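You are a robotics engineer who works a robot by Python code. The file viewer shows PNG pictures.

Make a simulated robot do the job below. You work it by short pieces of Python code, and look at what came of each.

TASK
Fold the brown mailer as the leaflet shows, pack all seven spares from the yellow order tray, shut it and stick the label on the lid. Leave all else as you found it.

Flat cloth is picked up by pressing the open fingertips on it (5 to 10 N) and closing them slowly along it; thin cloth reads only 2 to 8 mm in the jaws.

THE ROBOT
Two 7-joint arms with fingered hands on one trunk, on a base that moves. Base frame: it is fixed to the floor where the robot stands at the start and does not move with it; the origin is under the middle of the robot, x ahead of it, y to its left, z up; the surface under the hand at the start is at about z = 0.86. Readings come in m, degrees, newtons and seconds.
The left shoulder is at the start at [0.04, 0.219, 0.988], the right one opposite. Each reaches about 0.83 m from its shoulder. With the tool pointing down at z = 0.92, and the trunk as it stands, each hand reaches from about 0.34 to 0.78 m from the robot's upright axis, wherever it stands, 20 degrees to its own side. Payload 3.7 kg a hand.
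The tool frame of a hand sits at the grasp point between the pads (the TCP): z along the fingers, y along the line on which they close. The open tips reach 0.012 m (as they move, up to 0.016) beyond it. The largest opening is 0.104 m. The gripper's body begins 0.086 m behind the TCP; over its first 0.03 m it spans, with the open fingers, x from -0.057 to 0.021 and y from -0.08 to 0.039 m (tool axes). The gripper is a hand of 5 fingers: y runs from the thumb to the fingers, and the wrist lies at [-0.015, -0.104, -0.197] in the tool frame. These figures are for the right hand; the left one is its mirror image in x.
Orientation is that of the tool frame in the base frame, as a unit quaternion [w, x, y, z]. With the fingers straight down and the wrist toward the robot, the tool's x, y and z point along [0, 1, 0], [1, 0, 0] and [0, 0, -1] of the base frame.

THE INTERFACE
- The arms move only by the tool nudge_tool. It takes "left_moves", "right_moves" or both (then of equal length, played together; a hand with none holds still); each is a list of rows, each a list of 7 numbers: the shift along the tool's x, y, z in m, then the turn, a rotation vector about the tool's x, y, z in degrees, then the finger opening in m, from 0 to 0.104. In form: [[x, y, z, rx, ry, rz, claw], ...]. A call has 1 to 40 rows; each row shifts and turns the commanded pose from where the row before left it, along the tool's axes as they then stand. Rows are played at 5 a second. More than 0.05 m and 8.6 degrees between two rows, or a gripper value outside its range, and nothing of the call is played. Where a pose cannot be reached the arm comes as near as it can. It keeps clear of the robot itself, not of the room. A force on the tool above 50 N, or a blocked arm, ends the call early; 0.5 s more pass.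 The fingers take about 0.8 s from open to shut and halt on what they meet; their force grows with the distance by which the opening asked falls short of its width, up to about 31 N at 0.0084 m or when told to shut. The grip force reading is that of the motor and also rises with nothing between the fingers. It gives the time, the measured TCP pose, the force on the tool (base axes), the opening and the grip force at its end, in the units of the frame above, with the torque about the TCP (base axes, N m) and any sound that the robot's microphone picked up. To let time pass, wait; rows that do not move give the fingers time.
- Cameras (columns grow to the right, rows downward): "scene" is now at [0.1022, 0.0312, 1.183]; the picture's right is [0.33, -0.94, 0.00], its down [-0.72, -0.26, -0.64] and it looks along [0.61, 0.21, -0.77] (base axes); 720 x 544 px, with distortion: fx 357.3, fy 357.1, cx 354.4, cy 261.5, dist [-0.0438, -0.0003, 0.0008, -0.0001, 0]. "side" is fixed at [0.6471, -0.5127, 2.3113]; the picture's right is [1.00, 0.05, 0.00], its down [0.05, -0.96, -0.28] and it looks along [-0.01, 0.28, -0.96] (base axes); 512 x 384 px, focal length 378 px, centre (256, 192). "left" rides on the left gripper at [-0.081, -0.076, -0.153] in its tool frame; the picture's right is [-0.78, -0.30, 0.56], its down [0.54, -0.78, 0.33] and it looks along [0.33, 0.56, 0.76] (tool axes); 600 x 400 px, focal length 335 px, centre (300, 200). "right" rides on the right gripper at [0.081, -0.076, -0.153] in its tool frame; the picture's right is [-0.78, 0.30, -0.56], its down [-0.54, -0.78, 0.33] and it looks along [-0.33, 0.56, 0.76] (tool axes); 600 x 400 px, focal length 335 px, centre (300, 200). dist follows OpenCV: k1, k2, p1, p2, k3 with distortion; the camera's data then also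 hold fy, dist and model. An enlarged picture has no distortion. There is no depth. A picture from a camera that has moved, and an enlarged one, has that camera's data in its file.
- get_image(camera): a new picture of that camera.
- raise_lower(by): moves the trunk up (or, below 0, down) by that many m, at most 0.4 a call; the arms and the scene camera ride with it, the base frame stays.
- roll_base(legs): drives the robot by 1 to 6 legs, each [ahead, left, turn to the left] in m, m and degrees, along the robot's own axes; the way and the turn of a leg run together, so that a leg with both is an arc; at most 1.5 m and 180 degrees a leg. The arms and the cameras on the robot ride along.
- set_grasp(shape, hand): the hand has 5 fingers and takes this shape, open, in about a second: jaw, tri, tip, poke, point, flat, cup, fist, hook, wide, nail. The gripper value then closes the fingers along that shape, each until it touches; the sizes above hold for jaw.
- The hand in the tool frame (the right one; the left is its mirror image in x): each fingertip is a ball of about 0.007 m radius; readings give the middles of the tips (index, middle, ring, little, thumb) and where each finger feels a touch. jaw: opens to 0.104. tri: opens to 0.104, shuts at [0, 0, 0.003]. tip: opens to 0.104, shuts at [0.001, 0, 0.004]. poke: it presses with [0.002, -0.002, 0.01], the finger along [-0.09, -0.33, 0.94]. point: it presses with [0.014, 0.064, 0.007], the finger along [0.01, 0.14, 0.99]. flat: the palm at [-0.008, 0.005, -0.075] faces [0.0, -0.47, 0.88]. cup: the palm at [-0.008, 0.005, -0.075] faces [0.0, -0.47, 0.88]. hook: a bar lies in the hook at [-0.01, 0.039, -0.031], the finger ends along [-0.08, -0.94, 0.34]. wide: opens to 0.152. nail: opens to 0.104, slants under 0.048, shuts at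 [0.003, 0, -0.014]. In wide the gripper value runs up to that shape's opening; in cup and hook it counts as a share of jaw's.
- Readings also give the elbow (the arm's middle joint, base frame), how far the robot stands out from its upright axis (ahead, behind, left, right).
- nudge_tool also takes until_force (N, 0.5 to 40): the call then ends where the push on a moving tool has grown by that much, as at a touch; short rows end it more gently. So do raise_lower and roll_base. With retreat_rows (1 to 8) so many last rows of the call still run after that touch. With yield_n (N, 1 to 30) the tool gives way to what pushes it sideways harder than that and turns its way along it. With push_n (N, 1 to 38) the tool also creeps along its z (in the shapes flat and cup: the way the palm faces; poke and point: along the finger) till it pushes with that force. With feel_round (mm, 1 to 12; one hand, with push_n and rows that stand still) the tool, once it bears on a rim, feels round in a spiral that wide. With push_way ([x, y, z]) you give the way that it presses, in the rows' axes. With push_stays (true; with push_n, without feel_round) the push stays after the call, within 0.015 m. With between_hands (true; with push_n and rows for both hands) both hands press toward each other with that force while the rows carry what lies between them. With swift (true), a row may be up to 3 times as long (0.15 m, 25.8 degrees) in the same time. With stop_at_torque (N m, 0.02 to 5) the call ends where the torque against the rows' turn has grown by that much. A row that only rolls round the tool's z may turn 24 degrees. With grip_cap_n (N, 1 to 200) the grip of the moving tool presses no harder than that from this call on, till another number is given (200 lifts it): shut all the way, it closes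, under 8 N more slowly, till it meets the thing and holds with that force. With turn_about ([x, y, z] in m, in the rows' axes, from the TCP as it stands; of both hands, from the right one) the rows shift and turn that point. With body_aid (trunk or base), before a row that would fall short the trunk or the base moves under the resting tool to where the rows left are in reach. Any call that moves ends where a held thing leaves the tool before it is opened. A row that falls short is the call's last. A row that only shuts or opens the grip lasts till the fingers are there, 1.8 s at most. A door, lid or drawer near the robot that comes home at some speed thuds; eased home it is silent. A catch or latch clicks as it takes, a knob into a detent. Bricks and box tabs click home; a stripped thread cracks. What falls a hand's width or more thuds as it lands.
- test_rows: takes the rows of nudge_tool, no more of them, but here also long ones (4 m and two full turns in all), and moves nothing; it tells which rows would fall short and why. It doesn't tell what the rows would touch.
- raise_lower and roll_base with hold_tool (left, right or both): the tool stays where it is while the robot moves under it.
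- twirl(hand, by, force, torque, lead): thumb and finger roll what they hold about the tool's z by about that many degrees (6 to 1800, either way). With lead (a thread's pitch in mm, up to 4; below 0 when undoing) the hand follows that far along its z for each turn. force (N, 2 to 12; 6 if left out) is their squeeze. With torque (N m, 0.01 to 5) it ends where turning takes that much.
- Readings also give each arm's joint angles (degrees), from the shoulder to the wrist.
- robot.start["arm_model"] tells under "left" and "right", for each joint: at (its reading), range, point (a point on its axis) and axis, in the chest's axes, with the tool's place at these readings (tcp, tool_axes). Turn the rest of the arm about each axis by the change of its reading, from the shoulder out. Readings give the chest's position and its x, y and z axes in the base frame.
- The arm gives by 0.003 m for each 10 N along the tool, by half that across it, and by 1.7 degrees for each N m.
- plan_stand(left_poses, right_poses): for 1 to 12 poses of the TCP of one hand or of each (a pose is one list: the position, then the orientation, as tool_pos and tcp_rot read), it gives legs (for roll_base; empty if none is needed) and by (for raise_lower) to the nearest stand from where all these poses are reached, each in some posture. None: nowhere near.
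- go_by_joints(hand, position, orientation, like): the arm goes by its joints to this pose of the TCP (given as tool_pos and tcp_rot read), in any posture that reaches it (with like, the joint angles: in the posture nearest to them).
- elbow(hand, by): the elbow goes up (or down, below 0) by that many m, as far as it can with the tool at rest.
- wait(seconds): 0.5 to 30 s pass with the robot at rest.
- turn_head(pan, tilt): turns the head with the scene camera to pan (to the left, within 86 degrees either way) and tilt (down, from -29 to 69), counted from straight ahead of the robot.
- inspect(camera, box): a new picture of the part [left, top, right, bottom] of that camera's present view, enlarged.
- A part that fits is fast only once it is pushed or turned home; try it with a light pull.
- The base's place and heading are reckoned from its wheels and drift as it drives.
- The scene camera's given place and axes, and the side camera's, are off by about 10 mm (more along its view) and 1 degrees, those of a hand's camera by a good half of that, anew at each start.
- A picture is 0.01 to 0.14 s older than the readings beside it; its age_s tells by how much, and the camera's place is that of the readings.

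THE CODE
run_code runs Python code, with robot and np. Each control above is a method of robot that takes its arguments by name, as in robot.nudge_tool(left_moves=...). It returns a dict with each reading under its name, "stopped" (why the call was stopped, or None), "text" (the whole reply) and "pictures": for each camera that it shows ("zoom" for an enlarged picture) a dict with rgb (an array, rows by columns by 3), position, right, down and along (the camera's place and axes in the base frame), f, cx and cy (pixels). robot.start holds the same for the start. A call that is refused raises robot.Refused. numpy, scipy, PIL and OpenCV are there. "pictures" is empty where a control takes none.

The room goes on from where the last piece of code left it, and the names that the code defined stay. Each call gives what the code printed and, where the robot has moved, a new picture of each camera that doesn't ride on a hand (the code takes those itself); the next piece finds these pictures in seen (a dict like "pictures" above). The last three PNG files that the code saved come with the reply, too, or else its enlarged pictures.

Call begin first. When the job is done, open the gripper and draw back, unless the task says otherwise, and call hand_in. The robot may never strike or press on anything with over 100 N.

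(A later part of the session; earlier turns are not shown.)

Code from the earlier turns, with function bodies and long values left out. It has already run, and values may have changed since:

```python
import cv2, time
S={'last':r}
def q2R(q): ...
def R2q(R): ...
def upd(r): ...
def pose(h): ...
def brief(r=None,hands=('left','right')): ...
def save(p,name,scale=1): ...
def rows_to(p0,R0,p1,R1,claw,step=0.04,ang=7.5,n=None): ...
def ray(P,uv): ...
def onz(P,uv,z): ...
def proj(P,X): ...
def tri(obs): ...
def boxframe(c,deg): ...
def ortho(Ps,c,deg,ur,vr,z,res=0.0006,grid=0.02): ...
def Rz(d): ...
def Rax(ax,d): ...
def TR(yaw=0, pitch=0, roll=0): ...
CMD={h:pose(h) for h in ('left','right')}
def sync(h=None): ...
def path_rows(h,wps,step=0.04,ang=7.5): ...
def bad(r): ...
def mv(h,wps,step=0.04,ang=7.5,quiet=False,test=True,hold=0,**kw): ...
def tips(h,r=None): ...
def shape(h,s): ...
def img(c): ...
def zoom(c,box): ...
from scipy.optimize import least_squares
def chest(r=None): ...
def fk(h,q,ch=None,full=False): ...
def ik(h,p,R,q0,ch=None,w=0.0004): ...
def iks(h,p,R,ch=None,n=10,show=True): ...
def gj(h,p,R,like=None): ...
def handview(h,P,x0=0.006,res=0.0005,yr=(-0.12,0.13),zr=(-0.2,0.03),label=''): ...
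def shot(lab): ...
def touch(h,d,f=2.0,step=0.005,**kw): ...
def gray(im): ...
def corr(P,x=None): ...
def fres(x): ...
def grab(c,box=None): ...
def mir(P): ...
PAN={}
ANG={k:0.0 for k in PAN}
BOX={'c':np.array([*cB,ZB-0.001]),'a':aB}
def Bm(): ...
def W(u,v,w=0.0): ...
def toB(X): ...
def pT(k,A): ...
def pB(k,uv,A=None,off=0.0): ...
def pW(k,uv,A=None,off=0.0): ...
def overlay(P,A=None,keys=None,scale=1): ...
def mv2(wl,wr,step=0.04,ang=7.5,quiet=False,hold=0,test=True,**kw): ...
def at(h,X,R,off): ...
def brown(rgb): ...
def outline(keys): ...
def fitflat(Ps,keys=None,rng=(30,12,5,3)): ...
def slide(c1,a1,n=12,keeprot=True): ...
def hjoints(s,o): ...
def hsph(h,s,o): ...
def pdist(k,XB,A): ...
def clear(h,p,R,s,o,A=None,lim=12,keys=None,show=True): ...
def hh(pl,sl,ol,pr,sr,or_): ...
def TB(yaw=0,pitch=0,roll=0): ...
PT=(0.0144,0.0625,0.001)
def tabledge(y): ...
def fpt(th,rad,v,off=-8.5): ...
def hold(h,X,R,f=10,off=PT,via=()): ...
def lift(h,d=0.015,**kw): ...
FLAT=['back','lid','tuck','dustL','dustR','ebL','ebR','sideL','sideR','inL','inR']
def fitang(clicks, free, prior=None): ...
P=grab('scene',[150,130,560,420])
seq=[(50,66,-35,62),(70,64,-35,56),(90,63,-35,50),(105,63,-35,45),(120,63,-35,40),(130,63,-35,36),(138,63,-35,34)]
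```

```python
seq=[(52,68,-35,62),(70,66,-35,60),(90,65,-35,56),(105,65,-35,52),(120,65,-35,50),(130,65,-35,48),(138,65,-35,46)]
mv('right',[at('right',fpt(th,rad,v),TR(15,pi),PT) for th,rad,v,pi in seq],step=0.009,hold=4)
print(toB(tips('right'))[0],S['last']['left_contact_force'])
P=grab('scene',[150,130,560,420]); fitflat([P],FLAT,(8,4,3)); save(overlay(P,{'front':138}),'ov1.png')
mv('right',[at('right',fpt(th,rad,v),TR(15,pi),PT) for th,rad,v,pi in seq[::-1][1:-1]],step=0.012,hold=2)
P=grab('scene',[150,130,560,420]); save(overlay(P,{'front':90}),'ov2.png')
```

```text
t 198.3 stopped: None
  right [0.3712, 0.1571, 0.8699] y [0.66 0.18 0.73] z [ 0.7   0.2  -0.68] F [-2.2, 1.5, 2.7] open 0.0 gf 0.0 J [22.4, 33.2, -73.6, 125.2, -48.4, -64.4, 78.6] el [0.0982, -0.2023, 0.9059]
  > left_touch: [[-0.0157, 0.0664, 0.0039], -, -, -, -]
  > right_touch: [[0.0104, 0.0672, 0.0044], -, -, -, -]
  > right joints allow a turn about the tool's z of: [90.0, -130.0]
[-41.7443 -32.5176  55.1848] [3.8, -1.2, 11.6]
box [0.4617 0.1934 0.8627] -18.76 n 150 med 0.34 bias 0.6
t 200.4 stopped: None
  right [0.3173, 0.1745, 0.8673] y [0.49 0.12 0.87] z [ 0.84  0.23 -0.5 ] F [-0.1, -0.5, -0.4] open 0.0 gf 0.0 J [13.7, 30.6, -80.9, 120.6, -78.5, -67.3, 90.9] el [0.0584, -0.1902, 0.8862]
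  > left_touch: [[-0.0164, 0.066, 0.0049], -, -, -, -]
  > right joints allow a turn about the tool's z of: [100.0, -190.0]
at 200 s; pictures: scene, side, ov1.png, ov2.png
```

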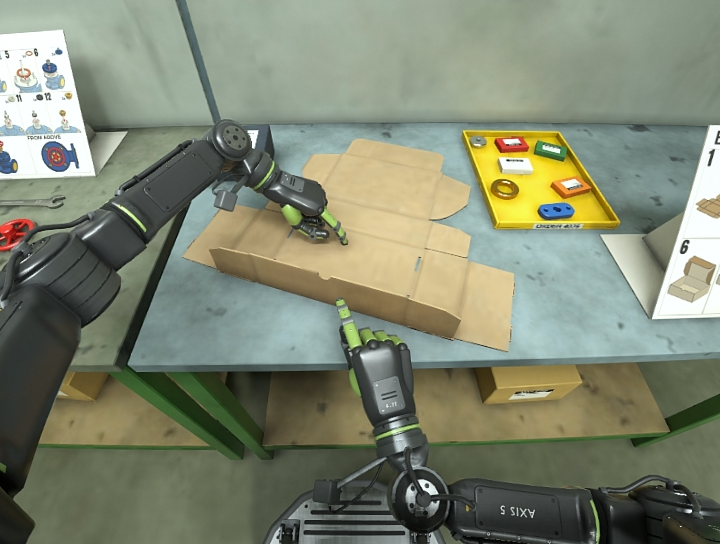

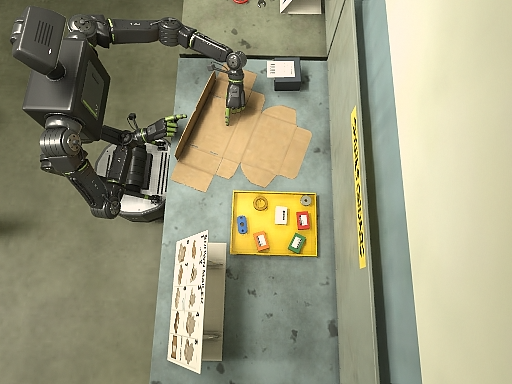

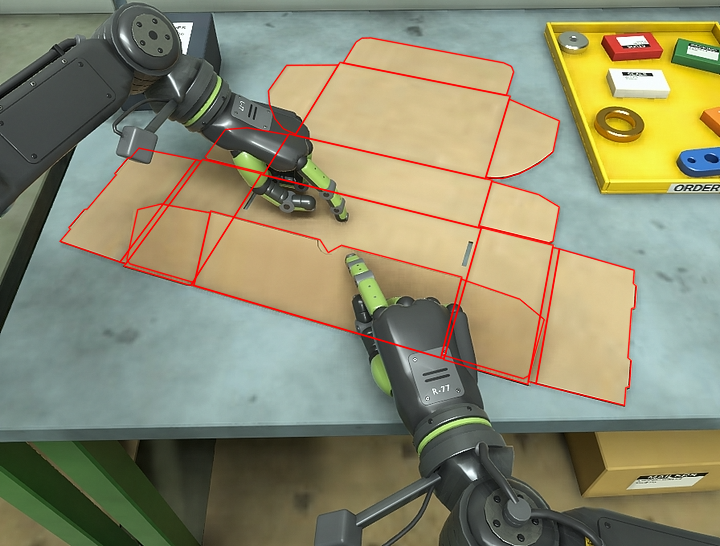

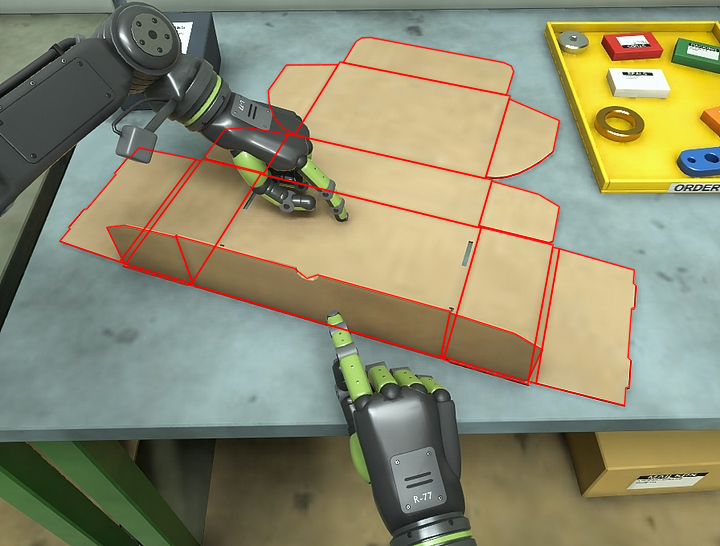

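```python
ANG['front']=90
lift('left',0.13)
mv('right',[at('right',(0.33,0.08,0.99),TR(25,62),PT),at('right',(0.46,0.02,1.03),TR(45,45),PT)])
r=upd(robot.roll_base(legs=[[-0.07,0.0,0]])); sync(); print(r['robot x, y, heading'])
mv('left',[((0.40,0.33,1.02),TR(-30,0))])
rows,_,_=path_rows('right',[((0.36,-0.03,1.0),TR(55,0))]); print(robot.test_rows(right_moves=rows)['text'])
```

```text
t 205.2 stopped: None
  right [0.4423, -0.0224, 0.9833] y [0.5  0.5  0.71] z [ 0.5   0.51 -0.7 ] F [-0.7, -0.5, 0.2] open 0.0 gf 0.0 J [26.4, 72.0, -38.3, 116.3, -51.9, 10.3, 122.1] el [0.05, -0.3392, 1.0675]
  > right joints allow a turn about the tool's z of: [0.0, -280.0]
[-0.1148, 0.1769, 0.0]
t 209.6 stopped: None
  left [0.3998, 0.3301, 1.0201] y [ 0.87 -0.5   0.  ] z [ 0. -0. -1.] F [0.5, -0.4, -0.4] open 0.0 gf 0.2 J [82.1, 49.0, -69.0, 106.8, 72.7, -72.4, 27.1] el [0.1443, 0.6223, 1.1398]
  > left joints allow a turn about the tool's z of: [160.0, -170.0]
every row is in reach
right fingertips at the last pose, as now bent (base frame): [[0.384, 0.029, 1.0], [0.364, -0.041, 1.057], [0.375, -0.051, 1.063], [0.384, -0.059, 1.067], [0.363, 0.006, 1.027]]
at 210 s; pictures: scene, side
```

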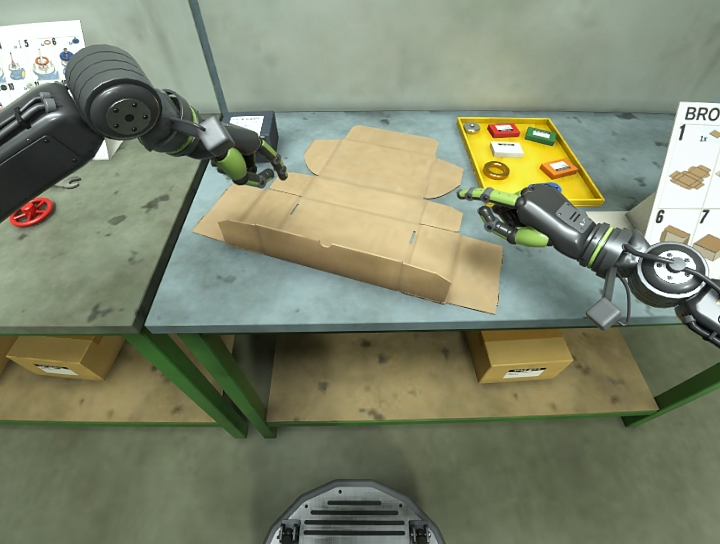

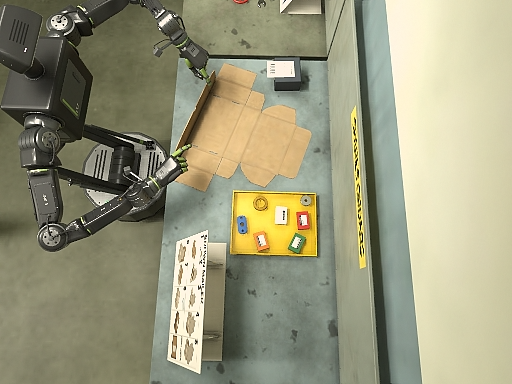

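```python
mv('right',[((0.38,-0.02,1.1),TR(45,25))],quiet=True)
q=iks('right',(0.36,-0.05,1.1),TR(45,0),n=1,show=False)
q,e,m=ik('right',np.array((0.36,-0.05,1.1)),TR(45,0),np.array([88,50,-70,100,85,-70,10.])); print(q,e,m)
gj('right',(0.36,-0.05,1.1),TR(45,0),q)
shape('left','jaw')
P=grab('scene',[170,110,530,330]); fitflat([P],FLAT,(10,5,3))
save(overlay(P),'ov1.png')
mv('left',[(W(-85,35,130),TB(0),0.06),(W(-85,35,52),TB(0),0.06)])
Pl=grab('left'); save(overlay(Pl,keys=['front','base'],scale=1.5),'ov2.png')
```

```text
[ 97.6201  60.5949 -73.1101 103.516   99.4429 -74.8959   0.1443] 4.3205036793902645e-05 40.10410297164178
t 216.9 stopped: None
  right [0.3592, -0.05, 1.1007] y [0.71 0.71 0.  ] z [ 0.  0. -1.] F [-0.8, -0.7, 0.2] open 0.0 gf 0.0 J [94.4, 60.8, -69.4, 104.1, 98.4, -75.8, 0.4] el [0.0907, -0.312, 1.1842]
box [0.4613 0.1952 0.8627] -18.83 n 164 med 0.46 bias 0.71
t 219.8 stopped: None
  left [0.3917, 0.2551, 0.9135] y [ 0.95 -0.32 -0.  ] z [-0.   -0.01 -1.  ] F [-0.3, 0.3, -1.2] open 0.0548 gf 0.1 J [73.6, 37.5, -79.0, 109.1, 48.6, -72.0, 54.7] el [0.1757, 0.5727, 1.0901]
  > left joints allow a turn about the tool's z of: [190.0, -140.0]
at 220 s; pictures: scene, side, ov1.png, ov2.png
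```

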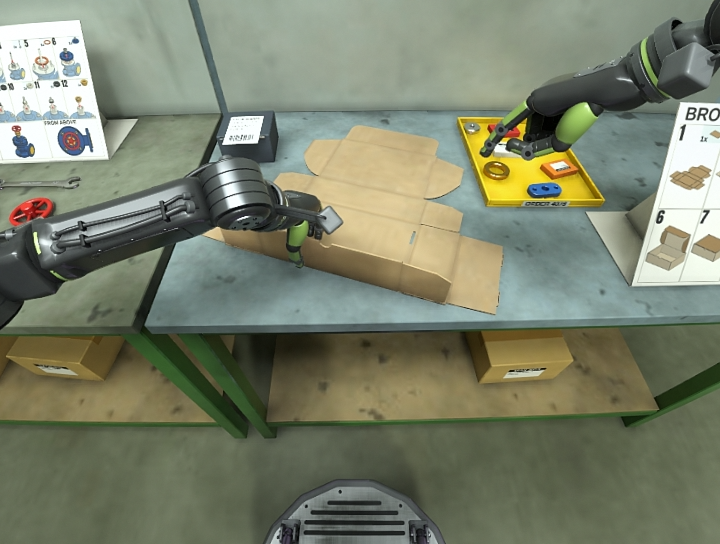

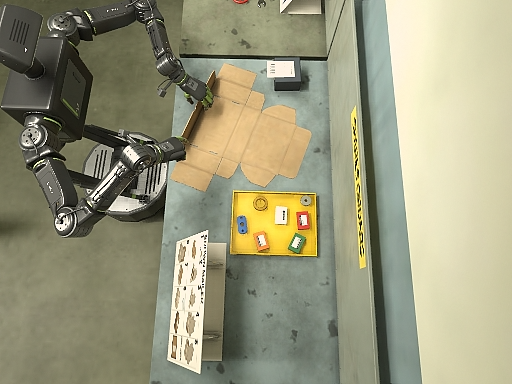

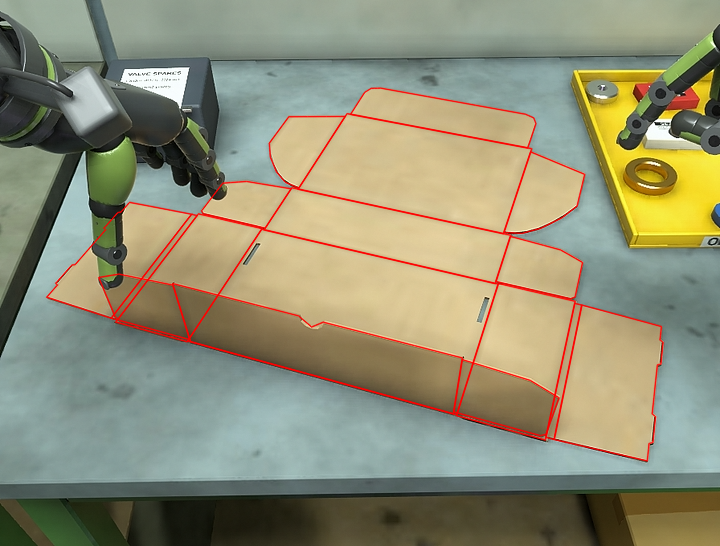

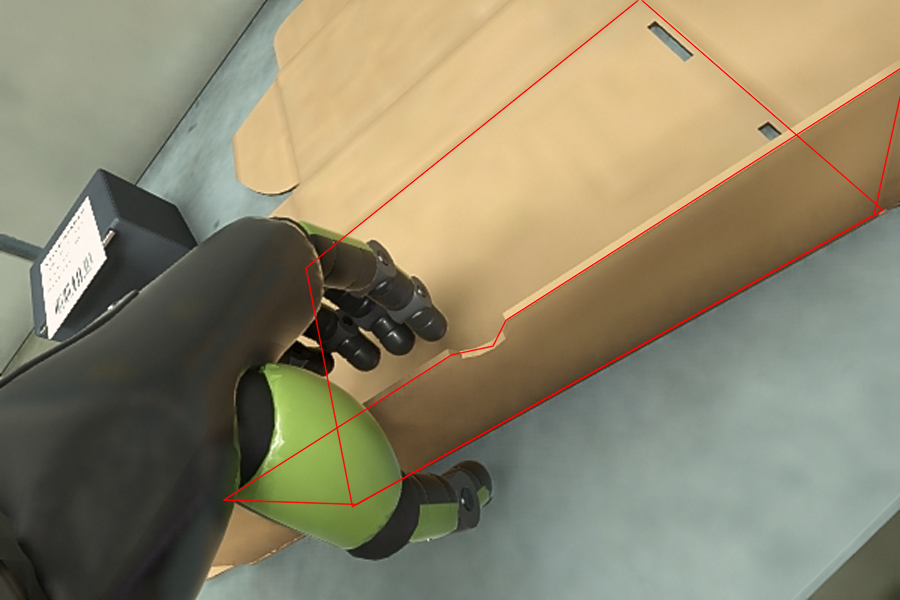

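```python
OBS={'disp':np.array([(0.705,0.364),(0.83,0.364),(0.83,0.485),(0.705,0.485)]),'tray':np.array([(0.553,-0.103),(0.9,-0.103),(0.9,-0.36),(0.553,-0.36)]),'leaf':np.array([(0.345,-0.313),(0.55,-0.313),(0.55,-0.8),(0.345,-0.8)])}
def obsdist(c,a):
    X=np.concatenate([np.concatenate([np.linspace(q[i],q[(i+1)%len(q)],5) for i in range(len(q))]) for q in [pB(k,PAN[k][3]) for k in PAN]])
    X=(X@Rz(a).T)[:,:2]/1000+c[:2]
    return {k:round(min(-cv2.pointPolygonTest((v*1000).astype(np.float32),(float(x*1000),float(y*1000)),True) for x,y in X)) for k,v in OBS.items()}
def carry(h,c1,a1,n=10,dz=0,step=0.012,lag=0.0):
    c0_=BOX['c'].copy();a0_=BOX['a']; c1=np.array([*c1,c0_[2]]); p,R=CMD[h]; w=[]
    for i in range(1,n+1):
        t=i/n; ta=max(0,(t-lag)/(1-lag)); c=c0_+(c1-c0_)*t; Ri=Rz((a1-a0_)*ta); w.append((c+Ri@(p-c0_)+[0,0,dz],Ri@R))
        if i%2==0: print(obsdist(c,a0_+(a1-a0_)*ta),end=' ')
    r=mv(h,w,step=step,hold=2); BOX['c']=c1; BOX['a']=a1; return r
r=mv('left',[(None,None,0.0)],hold=3,grip_cap_n=18)
carry('left',(0.39,0.175),0,lag=0.2)
P=grab('scene',[170,130,530,350]); fitflat([P],FLAT); save(overlay(P),'ov1.png')
```

```text
t 222.9 stopped: None
  left [0.3911, 0.2534, 0.9146] y [ 0.95 -0.32 -0.  ] z [-0. -0. -1.] F [-0.3, 0.1, -0.7] open 0.0 gf 18.0 J [73.6, 37.6, -78.9, 109.1, 48.8, -71.9, 54.5] el [0.174, 0.5746, 1.0914]
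  > left_touch: [[-0.0042, 0.0005, 0.0047], [0.011, -0.0014, 0.0038], [0.0268, -0.0016, -0.0011], [0.0432, -0.0035, -0.0124], [0.0007, -0.0036, 0.003]]
  > left joints allow a turn about the tool's z of: [190.0, -140.0]
{'disp': 58, 'tray': 18, 'leaf': 200} {'disp': 50, 'tray': 33, 'leaf': 196} {'disp': 35, 'tray': 50, 'leaf': 193} {'disp': 19, 'tray': 65, 'leaf': 191} {'disp': 17, 'tray': 71, 'leaf': 191} t 225.5 stopped: None
  left [0.3051, 0.2115, 0.9167] y [ 1.   -0.01  0.  ] z [ 0. -0. -1.] F [0.0, 0.0, 1.0] open 0.0 gf 18.2 J [72.4, 26.3, -81.3, 123.3, 39.2, -100.0, 88.2] el [0.2023, 0.5216, 1.0702]
  > left_touch: [[-0.0044, 0.0003, 0.0053], [0.0115, -0.0017, 0.0027], [0.0264, -0.0014, 0.0003], [0.0434, -0.0027, -0.0123], [0.0009, -0.0033, 0.0034]]
  > left joints allow a turn about the tool's z of: [250.0, -80.0]
box [0.3928 0.1806 0.8627] 3.2 n 146 med 0.3 bias 0.58
at 225 s; pictures: scene, side, ov1.png
```

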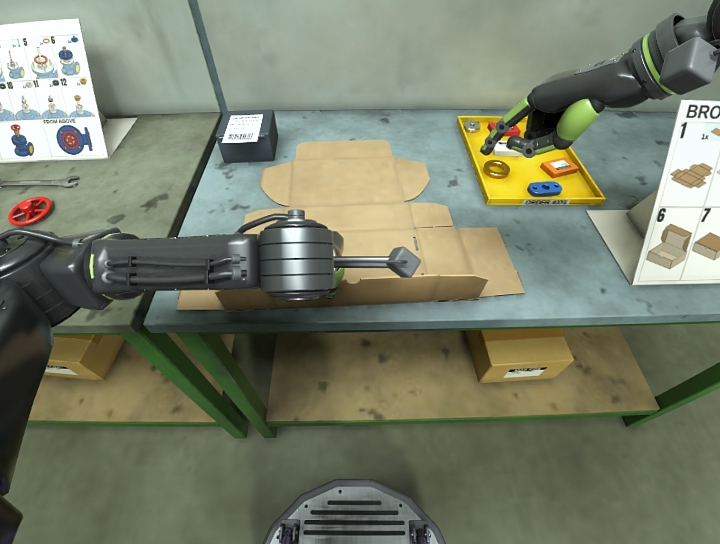

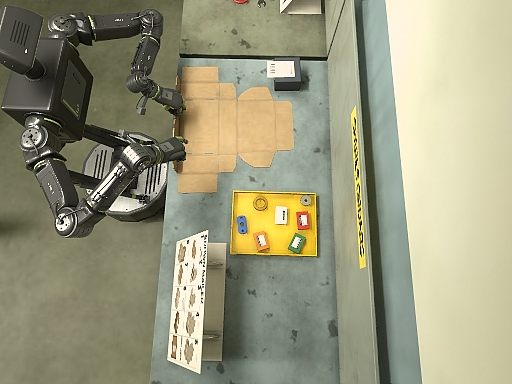

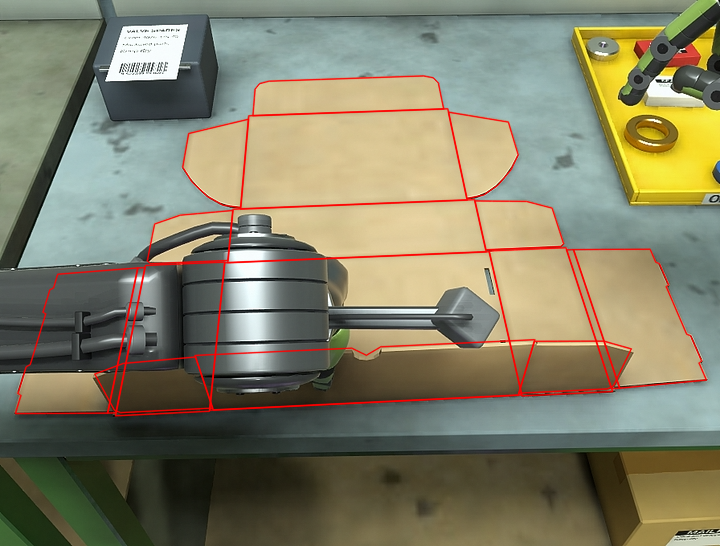

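```python
carry('left',(0.39,0.15),0,n=4)
mv('left',[(None,None,0.06)],hold=2,quiet=True)
lift('left',0.10)
mv('left',[((0.40,0.42,1.08),TR(-40,0))],quiet=True)
r=upd(robot.roll_base(legs=[[0.03,0.06,0],[0,0,-18]])); sync(); brief(); print(r['robot x, y, heading'])
r=upd(robot.turn_head(pan=10,tilt=50))
P=grab('scene',[170,120,560,400]); fitflat([P],FLAT); save(overlay(P),'ov1.png')
```

```text
{'disp': 21, 'tray': 64, 'leaf': 180} {'disp': 29, 'tray': 48, 'leaf': 166} t 227.1 stopped: None
  left [0.3031, 0.1852, 0.9146] y [ 1.   -0.06  0.  ] z [ 0. -0. -1.] F [-0.5, 0.3, -0.1] open 0.0 gf 17.9 J [73.0, 22.7, -82.6, 121.1, 39.2, -98.6, 87.6] el [0.2107, 0.4995, 1.0741]
  > left_touch: [[-0.0081, 0.002, 0.0046], [0.0105, -0.0012, 0.0017], [0.0255, -0.0048, -0.0001], -, [-0.0004, -0.0032, 0.0029]]
  > left joints allow a turn about the tool's z of: [240.0, -90.0]
t 234.2 stopped: None
  left [0.4801, 0.3109, 1.0784] y [ 0.53 -0.85  0.  ] z [-0. -0. -1.] F [0.3, -0.5, 0.6] open 0.0576 gf 0.0 J [86.3, 57.5, -62.7, 96.5, 91.6, -77.3, -1.1] el [0.2748, 0.6191, 1.1559]
  right [0.2992, -0.1254, 1.0995] y [0.89 0.45 0.  ] z [ 0.  0. -1.] F [0.1, 0.6, -0.2] open 0.0 gf 0.0 J [95.5, 60.9, -70.6, 103.9, 98.7, -75.4, 0.4] el [-0.0398, -0.2934, 1.1836]
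[-0.0898, 0.2338, -17.8]
box [0.3884 0.1575 0.8627] 5.62 n 178 med 0.31 bias 0.6
at 235 s; pictures: scene, side, ov1.png
```

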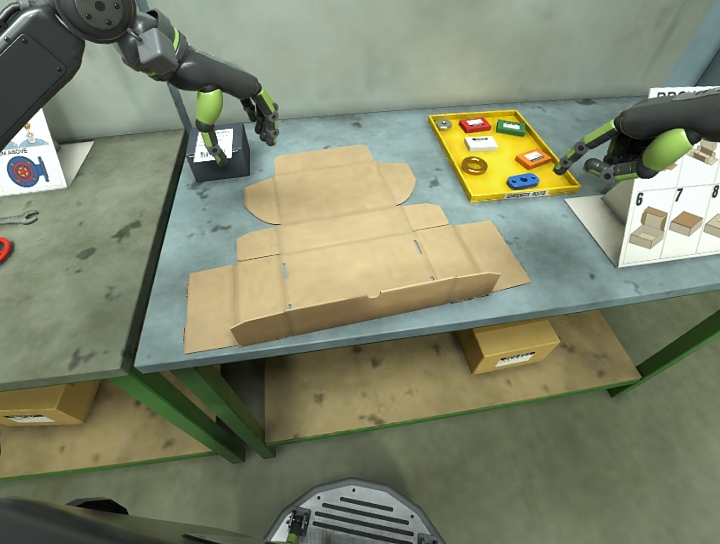

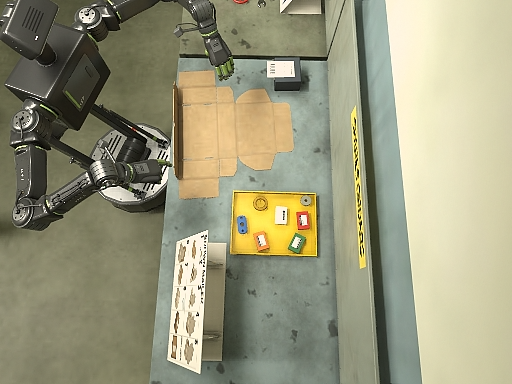

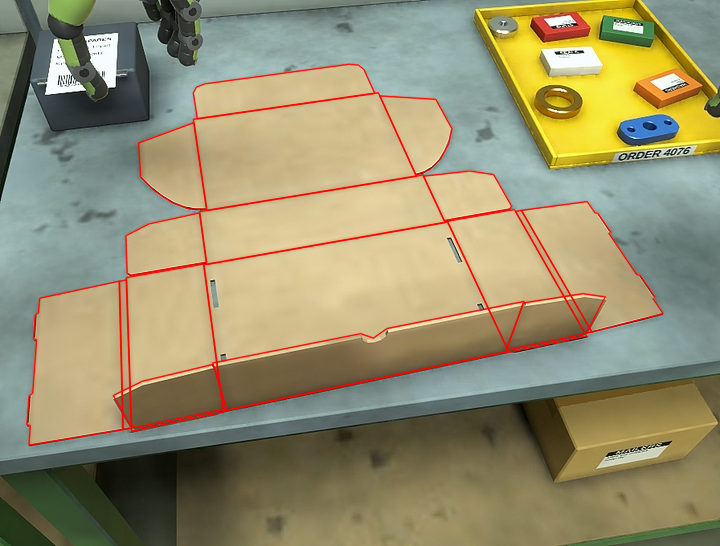

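```python
Psc=grab('scene')
save(ortho([Psc,P],(0,0),0,(0.2,1.0),(-0.45,0.75),0.8617,res=0.001,grid=0.05),'o.png')
FM=(-0.0109,0.1055,-0.020)
def qnow(h): return np.array(S['last'][h+'_joint angles'])
def chk(h,p,R,q0=None):
    q,e,m=ik(h,np.array(p),R,qnow(h) if q0 is None else q0); pts=fk(h,q,None,True)[2]; print(h,q.round(0),'err %.3f margin %.0f'%(e,m),'elbow',pts[3].round(3),'wrist',pts[5].round(3)); return q
for pi in (12,18):
    pl=at('left',W(245,160,9),TB(-72,pi),FM); chk('left',*pl); clear('left',*pl,'flat',0,keys=['base'])
    C,Rr,Nn=hsph('left','flat',0); X=pl[0]+C@pl[1].T; m=X[:,1]>0.35; print('max x',(X[m,0]+Rr[m]).max(), 'low',[(n,round(float((X[np.array(Nn)==n,2]-Rr[np.array(Nn)==n]).min()-0.8617),3)) for n in ('wrist','palm','th1','cam')])
chk('right',W(-85,-35,52),TB(0)); chk('right',*at('right',W(0,10,8),TB(70,5),PT))
```

```text
left [ 39.  49. -25.  61.  96. -66. -64.] err 0.000 margin 49 elbow [0.232 0.604 1.005] wrist [0.523 0.564 1.001]
{'table': ('mid3', 3.0)}
max x 0.6516991848158485 low [('wrist', 0.054), ('palm', 0.039), ('th1', 0.024), ('cam', 0.086)]
left [ 35.  44. -16.  58.  96. -67. -71.] err 0.000 margin 48 elbow [0.225 0.591 0.983] wrist [0.518 0.576 0.975]
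{'table': ('mid3', 3.0)}
max x 0.6513749638375482 low [('wrist', 0.035), ('palm', 0.029), ('th1', 0.013), ('cam', 0.063)]
right [ 84.  26. -94. 121.  46. -77.  77.] err 0.000 margin 23 elbow [ 0.124 -0.193  1.128] wrist [0.205 0.089 1.112]
right [ 64.  21. -68.  78.  93. -66. -48.] err 0.000 margin 44 elbow [ 0.116 -0.162  1.032] wrist [ 0.37  -0.018  1.054]
at 235 s; pictures: o.png
```

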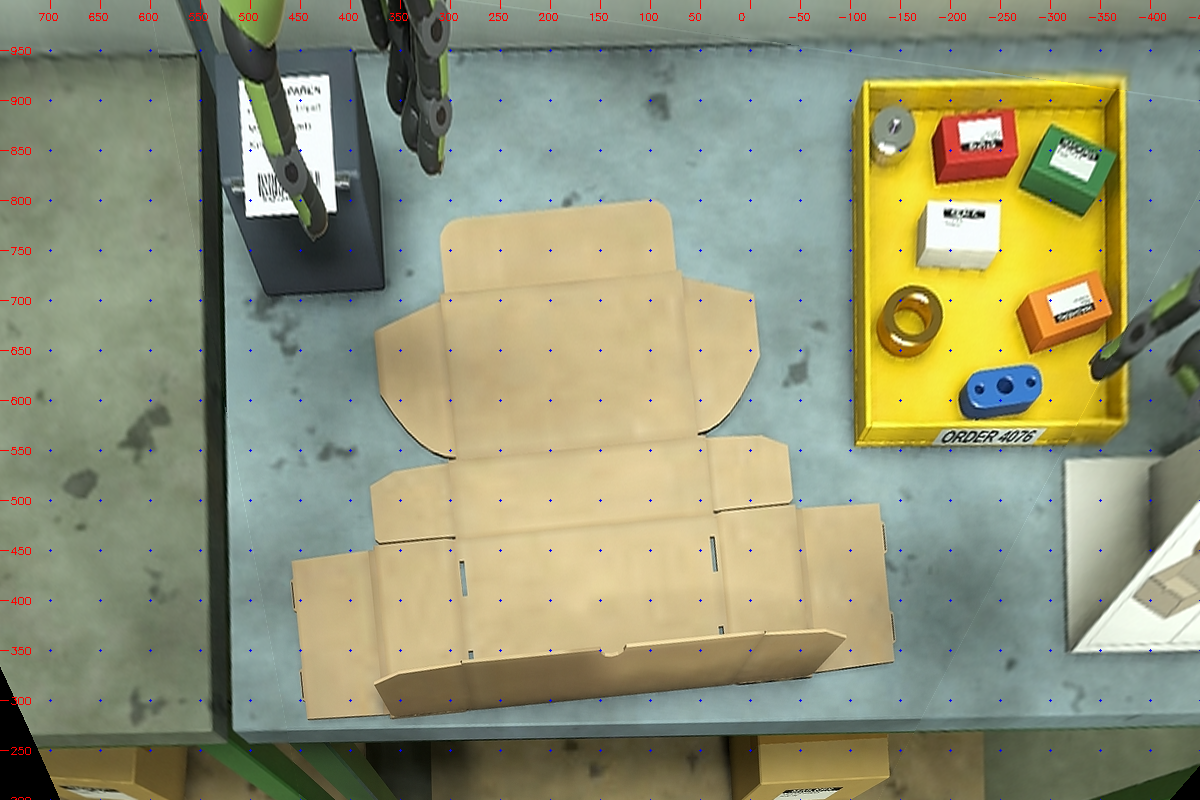

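```python
shape('right','jaw'); shape('left','flat')
mv('right',[(W(-85,-28,140),TB(0),0.06),(W(-85,-28,50),TB(0),0.06)],quiet=True)
r=mv('right',[(None,None,0.0)],hold=3,grip_cap_n=18,quiet=True); print(toB(tips('right')))
mv('left',[at('left',W(240,235,90),TB(-72,12),FM),at('left',W(238,225,20),TB(-72,15),FM)])
PR0=CMD['right']
def rotabout(pr,X,ax,deg):
    Ri=Rax(ax,deg); return (X+Ri@(pr[0]-X),Ri@pr[1])
mv('right',[rotabout(PR0,W(402,0,0),Bm()[:,1],d) for d in (2,4,6,8,10)],step=0.01,hold=3)
save(grab('left'),'l.png',1.5)
```

```text
[[-83.5525 -23.7423  47.0324]
 [-83.1585 -41.9375  46.2572]
 [-83.7784 -58.654   49.3865]
 [-84.0309 -72.1095  62.3301]
 [-96.5201 -29.9055  46.2858]]
t 246.8 stopped: None
  left [0.5541, 0.486, 0.8365] y [ 0.39 -0.88  0.26] z [ 0.1  -0.24 -0.97] F [-0.5, 0.2, 0.8] open 0.0 gf 0.1 J [50.5, 64.8, -57.4, 60.2, 129.8, -57.0, -77.4] el [0.2214, 0.6613, 1.0657]
  > right_touch: [[0.0058, -0.002, 0.0043], [-0.0114, -0.002, 0.0038], [-0.0267, -0.0027, 0.0014], -, [-0.0001, -0.005, 0.0015]]
  > left joints allow a turn about the tool's z of: [40.0, -30.0]
t 249.6 stopped: None
  right [0.3216, 0.1213, 0.9977] y [ 0.98  0.1  -0.17] z [-0.17 -0.02 -0.98] F [0.0, -0.2, -1.2] open 0.0 gf 18.6 J [94.7, 21.4, -84.1, 109.8, 72.2, -84.1, 65.5] el [0.1389, -0.1711, 1.1799]
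  > right_touch: [[0.0053, -0.0013, 0.002], [-0.0122, -0.002, 0.0041], [-0.0271, -0.0024, 0.0008], -, [0.0008, -0.0043, 0.0022]]
  > right joints allow a turn about the tool's z of: [130.0, -150.0]
at 250 s; pictures: scene, side, l.png
```

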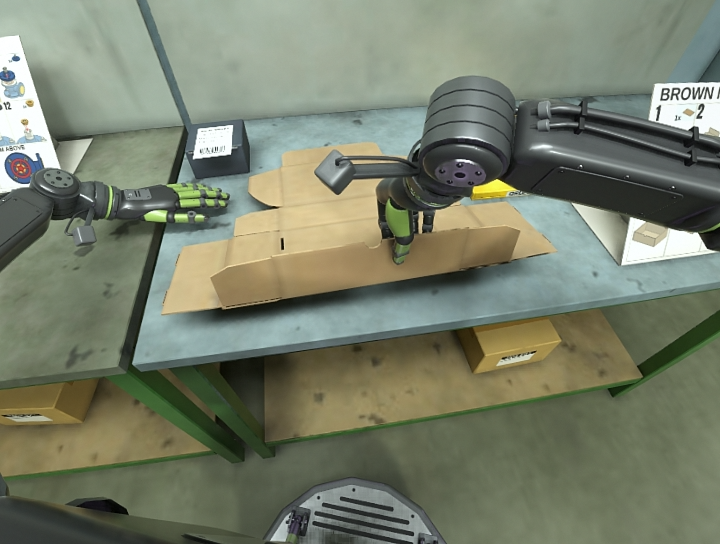

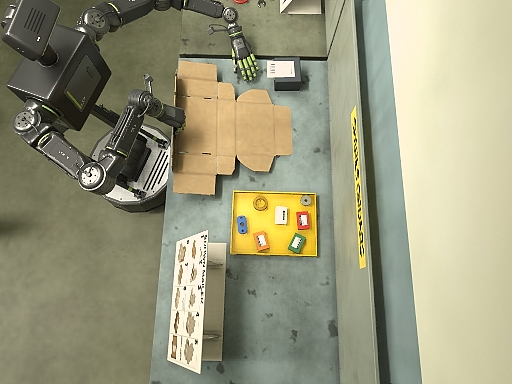

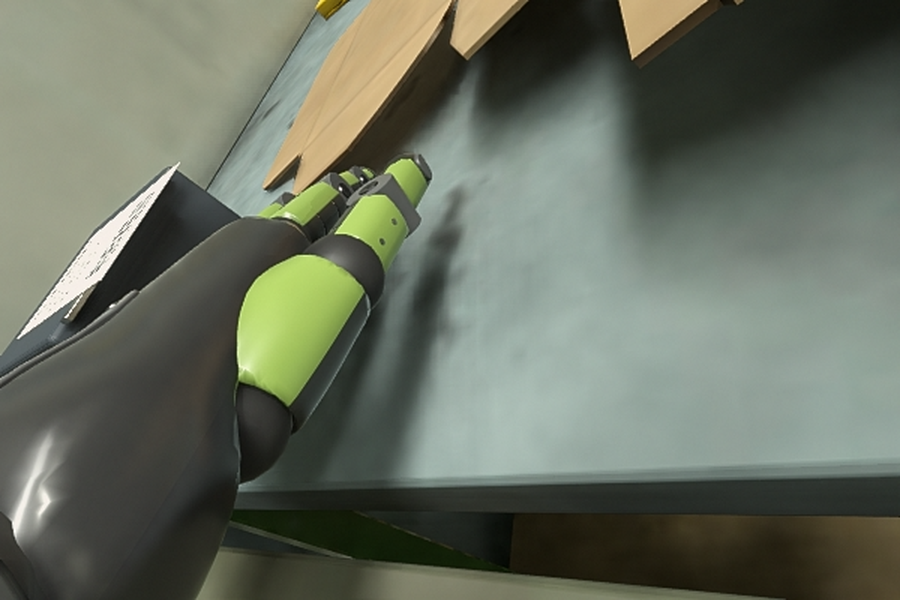

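```python
BOX['T']=np.eye(3)
def Bm(): return Rz(BOX['a'])@BOX['T']
B0=dict(c=BOX['c'].copy(),a=BOX['a']); piv=W(402,0,0); axv=Bm()[:,1]
mv('right',[rotabout(PR0,piv,axv,d) for d in (11,13)],step=0.01,hold=3,quiet=True)
BOX['c']=piv+Rax(axv,13)@(B0['c']-piv); BOX['T']=Rax([0,1,0],13)
Pl=grab('left'); P=grab('scene',[140,130,380,330]); save(overlay(P),'ov1.png'); save(overlay(Pl,scale=1.5),'ov2.png')
BOX['c']=B0['c'].copy(); BOX['T']=np.eye(3)
```

```text
at 251 s; pictures: scene, side, ov1.png, ov2.png
```

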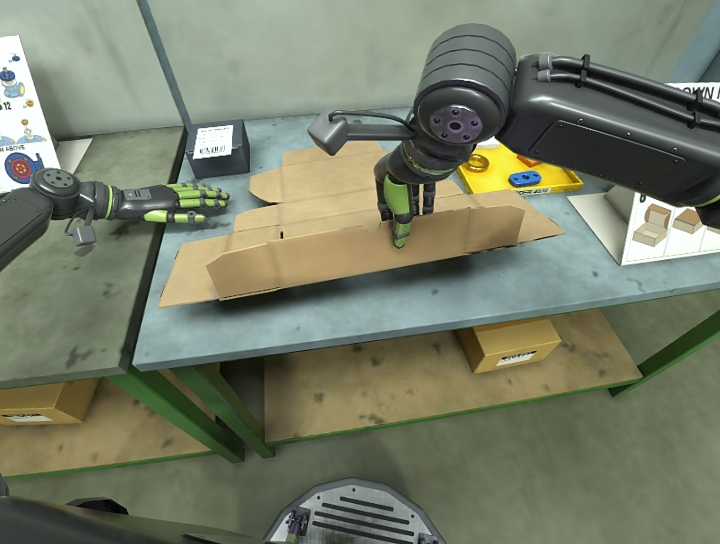

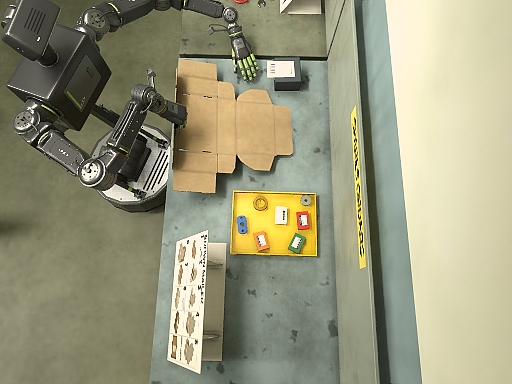

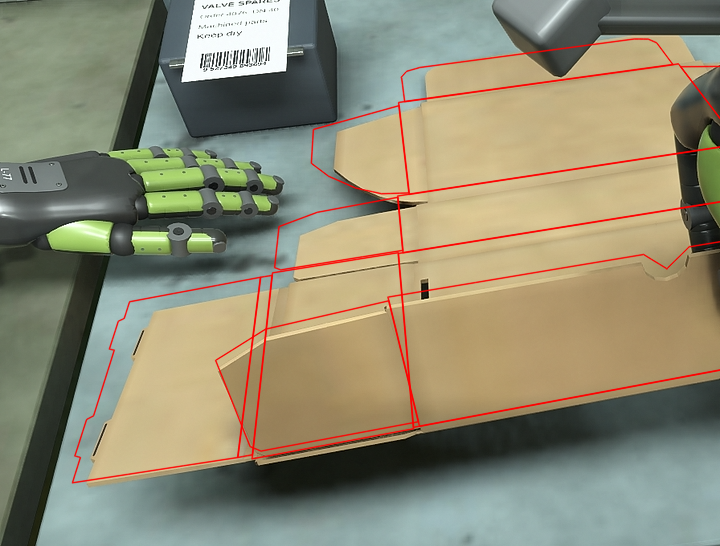

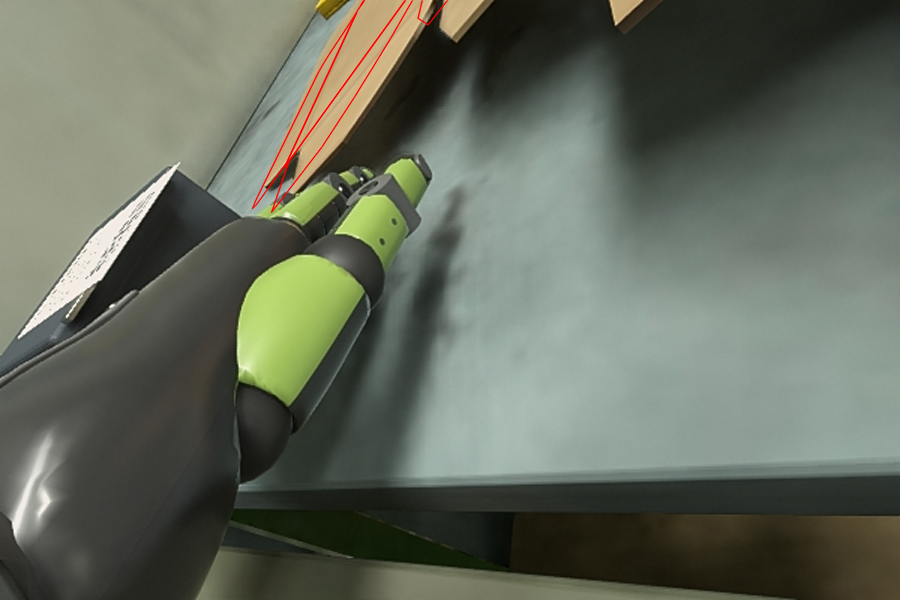

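```python
for a,b in [((336,131),(299/1.5,186/1.5)),((335,171),(347/1.5,132/1.5)),((299,236),(456/1.5,38/1.5))]:
    X,e=tri([(P,a),(Pl,b)]); print(toB(X),e)
print(toB(tips('left')))
```

```text
[290.917  171.3763  21.547 ] [0.0033, 0.0033]
[234.783  173.9221  30.3691] [0.0004, 0.0004]
[150.7009 198.4485  45.4999] [0.0013, 0.0013]
[[213.5791 225.2944  22.5227]
 [238.8819 221.9426  20.7951]
 [256.4385 236.4493  22.2819]
 [269.375  267.3481  28.9469]
 [171.9291 258.0628  34.0867]]
at 251 s; pictures: none, as the robot has not moved
```

```python
mv('left',[at('left',W(240,200,11),TB(-75,20),FM),at('left',W(243,136,11),TB(-75,20),FM)],step=0.012,hold=1)
mv('right',[rotabout(PR0,piv,axv,d) for d in (10,8,6,4,2,0.5)],step=0.012,hold=2)
mv('right',[(None,None,0.06)],hold=2,quiet=True); lift('right',0.09)
shape('right','point')
mv('right',[((0.33,-0.05,1.05),TB(50,5))],quiet=True)
P=grab('scene',[150,120,560,400]); fitflat([P],['sideL','sideR','inL','inR']); save(overlay(P,{'front':90,'back':8}),'ov1.png')
```

```text
t 253.6 stopped: None
  left [0.5751, 0.3984, 0.8199] y [ 0.33 -0.88  0.34] z [ 0.12 -0.32 -0.94] F [-0.1, -1.4, -0.4] open 0.0 gf 0.0 J [51.9, 54.2, -58.0, 56.2, 130.0, -53.3, -80.1] el [0.2474, 0.6174, 1.037]
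  > right_touch: [[0.0051, -0.0012, 0.0028], [-0.011, -0.0019, 0.0042], [-0.0272, -0.0042, 0.0004], -, [-0.001, -0.0035, 0.0022]]
  > left joints allow a turn about the tool's z of: [30.0, -30.0]
t 256.7 stopped: None
  right [0.3061, 0.1195, 0.9174] y [ 0.99  0.1  -0.01] z [-0.01 -0.   -1.  ] F [0.6, -0.1, 1.0] open 0.0 gf 18.0 J [86.4, 25.5, -92.6, 122.0, 49.3, -78.5, 77.3] el [0.1261, -0.1902, 1.1313]
  > left_touch: [-, [0.0099, 0.0919, -0.0476], -, -, -]
  > right_touch: [[0.005, -0.0012, 0.0028], [-0.0099, -0.0019, 0.0044], [-0.0267, -0.0043, 0.0001], -, [-0.0008, -0.0051, 0.0016]]
  > right joints allow a turn about the tool's z of: [110.0, -220.0]
box [0.3976 0.152  0.8627] -2.74 n 32 med 0.52 bias 1.0
at 264 s; pictures: scene, side, ov1.png
```

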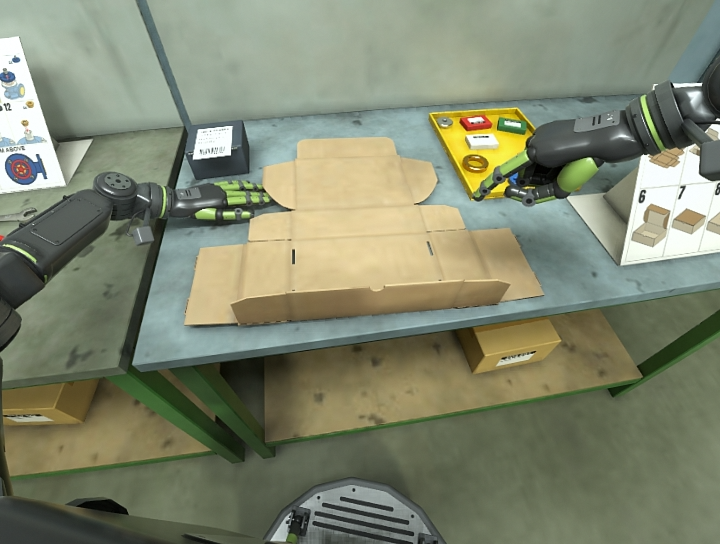

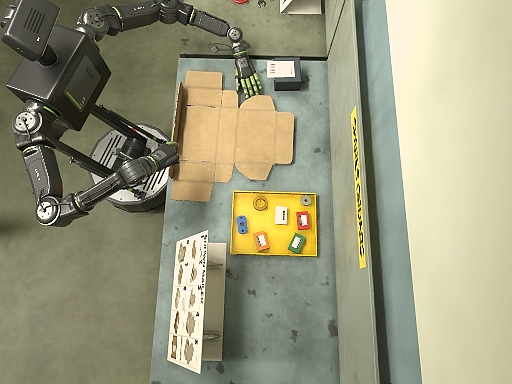

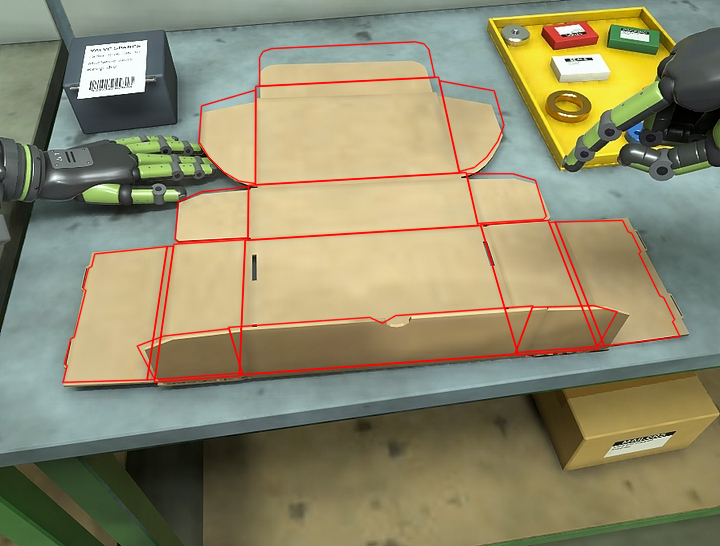

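```python
BOX['c'][:2]=(0.393,0.143)
hold('right',W(0,30,6),TB(70,5),14,via=[at('right',W(0,30,130),TB(70,5),PT)])
brief()
P=grab('scene',[150,120,560,400]); fitflat([P],['sideL','sideR','inL','inR'],(15,6,3)); save(overlay(P,{'front':90,'back':5}),'ov1.png')
print(toB(tips('left')))
save(grab('left'),'l.png',1.5); save(grab('scene',[210,150,310,230]),'z.png')
```

```text
right hold [-1.9, -3.4, 10.6] [ 2.4174 32.3225  4.9671]
t 268.9 stopped: None
  left [0.5727, 0.3982, 0.821] y [ 0.33 -0.88  0.34] z [ 0.12 -0.32 -0.94] F [0.3, 0.0, -0.3] open 0.0 gf 0.0 J [52.4, 54.2, -59.4, 55.7, 131.3, -53.0, -80.9] el [0.2472, 0.6168, 1.041]
  right [0.3853, 0.1124, 0.8599] y [0.38 0.92 0.11] z [ 0.05  0.1  -0.99] F [-1.9, -3.4, 10.6] open 0.0001 gf 0.1 J [70.8, 25.1, -81.7, 84.1, 96.8, -50.3, -36.4] el [0.1126, -0.1832, 1.0609]
  > right_touch: [[0.0158, 0.0648, 0.0042], -, -, -, -]
  > right joints allow a turn about the tool's z of: [200.0, -90.0]
box [0.396  0.1405 0.8627] -3.6 n 48 med 0.42 bias 1.02
[[182.6621 188.4075  15.8728]
 [207.8394 189.1694   7.7694]
 [224.9137 205.1343  14.8812]
 [233.9545 237.3674  18.8626]
 [137.8108 218.4503  21.4838]]
at 269 s; pictures: scene, side, ov1.png, l.png, z.png
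```

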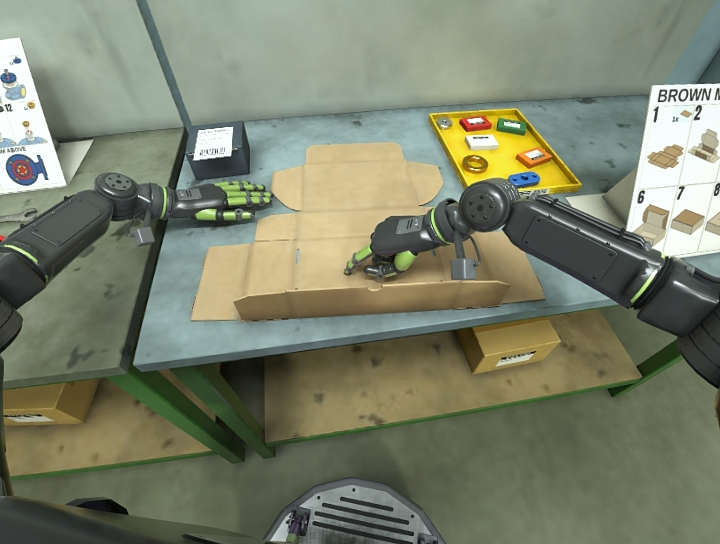

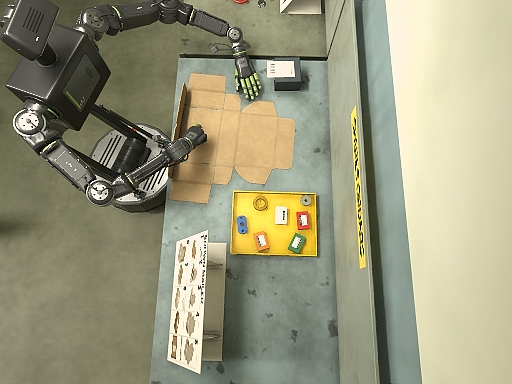

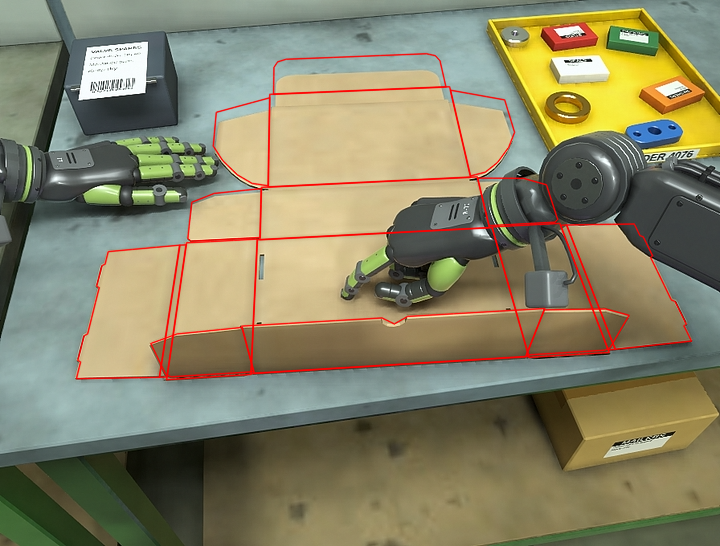

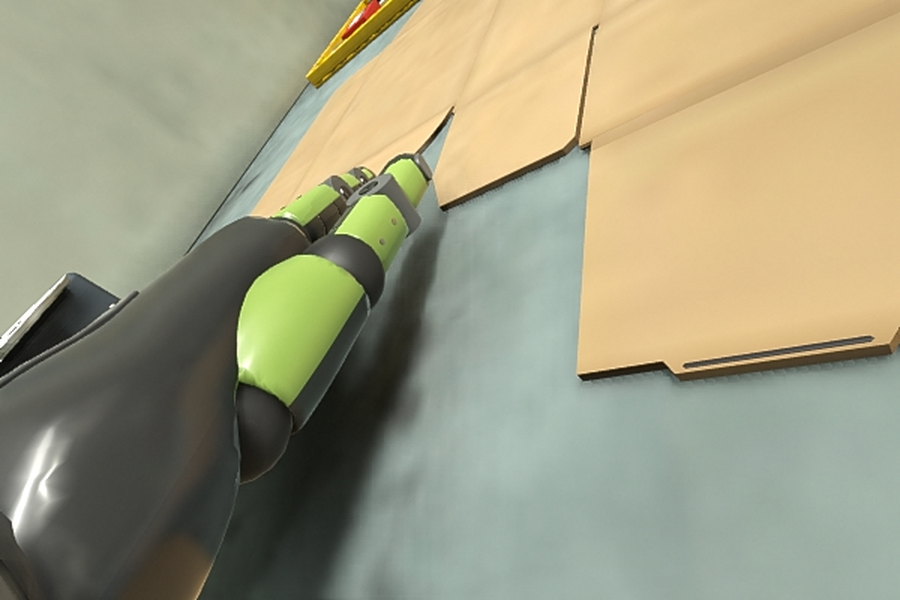

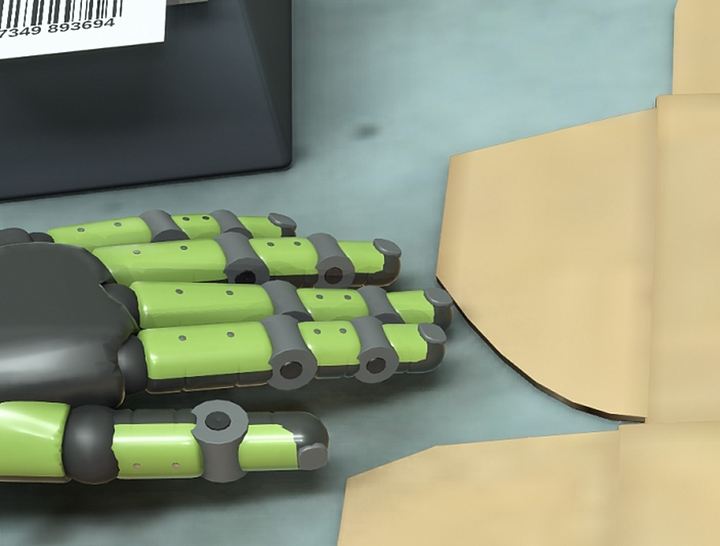

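```python
P=grab('scene',[150,120,560,400]); fitflat([P],FLAT,(8,4,3))
p,R=CMD['left']
mv('left',[(p+R@[0,-0.02,0]+[0,0,0.05],None),(W(255,220,110),TB(-72,8))],quiet=True)
shape('left','nail'); r=mv('left',[(None,None,0.044)],hold=4,quiet=True); print(r['left_fingertips'])
TN=np.array(r['left_fingertips'][4])*[-1,1,1]
RN=TB(-75,6)
pl=at('left',W(262,203,20),RN,TN); chk('left',*pl)
mv('left',[pl],quiet=True)
touch('left',(0,0,-0.025),2.5); print(toB(tips('left')))
save(grab('scene',[210,130,330,220]),'z.png'); save(grab('left'),'l.png',1.5)
```

```text
box [0.3963 0.1407 0.8627] -3.61 n 139 med 0.45 bias 0.8
TEST left left hand would fall short: row 7 (row 7: the arm is stretched; short by 0.027 m and 2.0 degrees; no clear posture reaches the last pose from here; it does with the base 0.1 m ahead and 0.0 to the left; it does with the tool turned by [7.0, -29.0, 4.0] degrees about the base axes; with body_aid the robot looks for a place from which the rows are in reach)
left fingertips at the last pose, as now bent (base frame): [[0.675, 0.25, 1.012], [0.699, 0.249, 1.003], [0.719, 0.26, 1.011], [0.734, 0.289, 1.02], [0.637, 0.286, 1.028]]
Traceback (most recent call last):
  File "code51", line 4, in <module>
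    mv('left',[(p+R@[0,-0.02,0]+[0,0,0.05],None),(W(255,220,110),TB(-72,8))],quiet=True)
    ~~^^^^^^^^^^^^^^^^^^^^^^^^^^^^^^^^^^^^^^^^^^^^^^^^^^^^^^^^^^^^^^^^^^^^^^^^^^^^^^^^^^
  File "code13", line 23, in mv
    if not t.startswith('every row'): print('TEST',h,t); raise RuntimeError('unreachable')
                                                         ^^^^^^^^^^^^^^^^^^^^^^^^^^^^^^^^^
RuntimeError: unreachable
at 269 s; pictures: scene, side, 345_zoom.png
```

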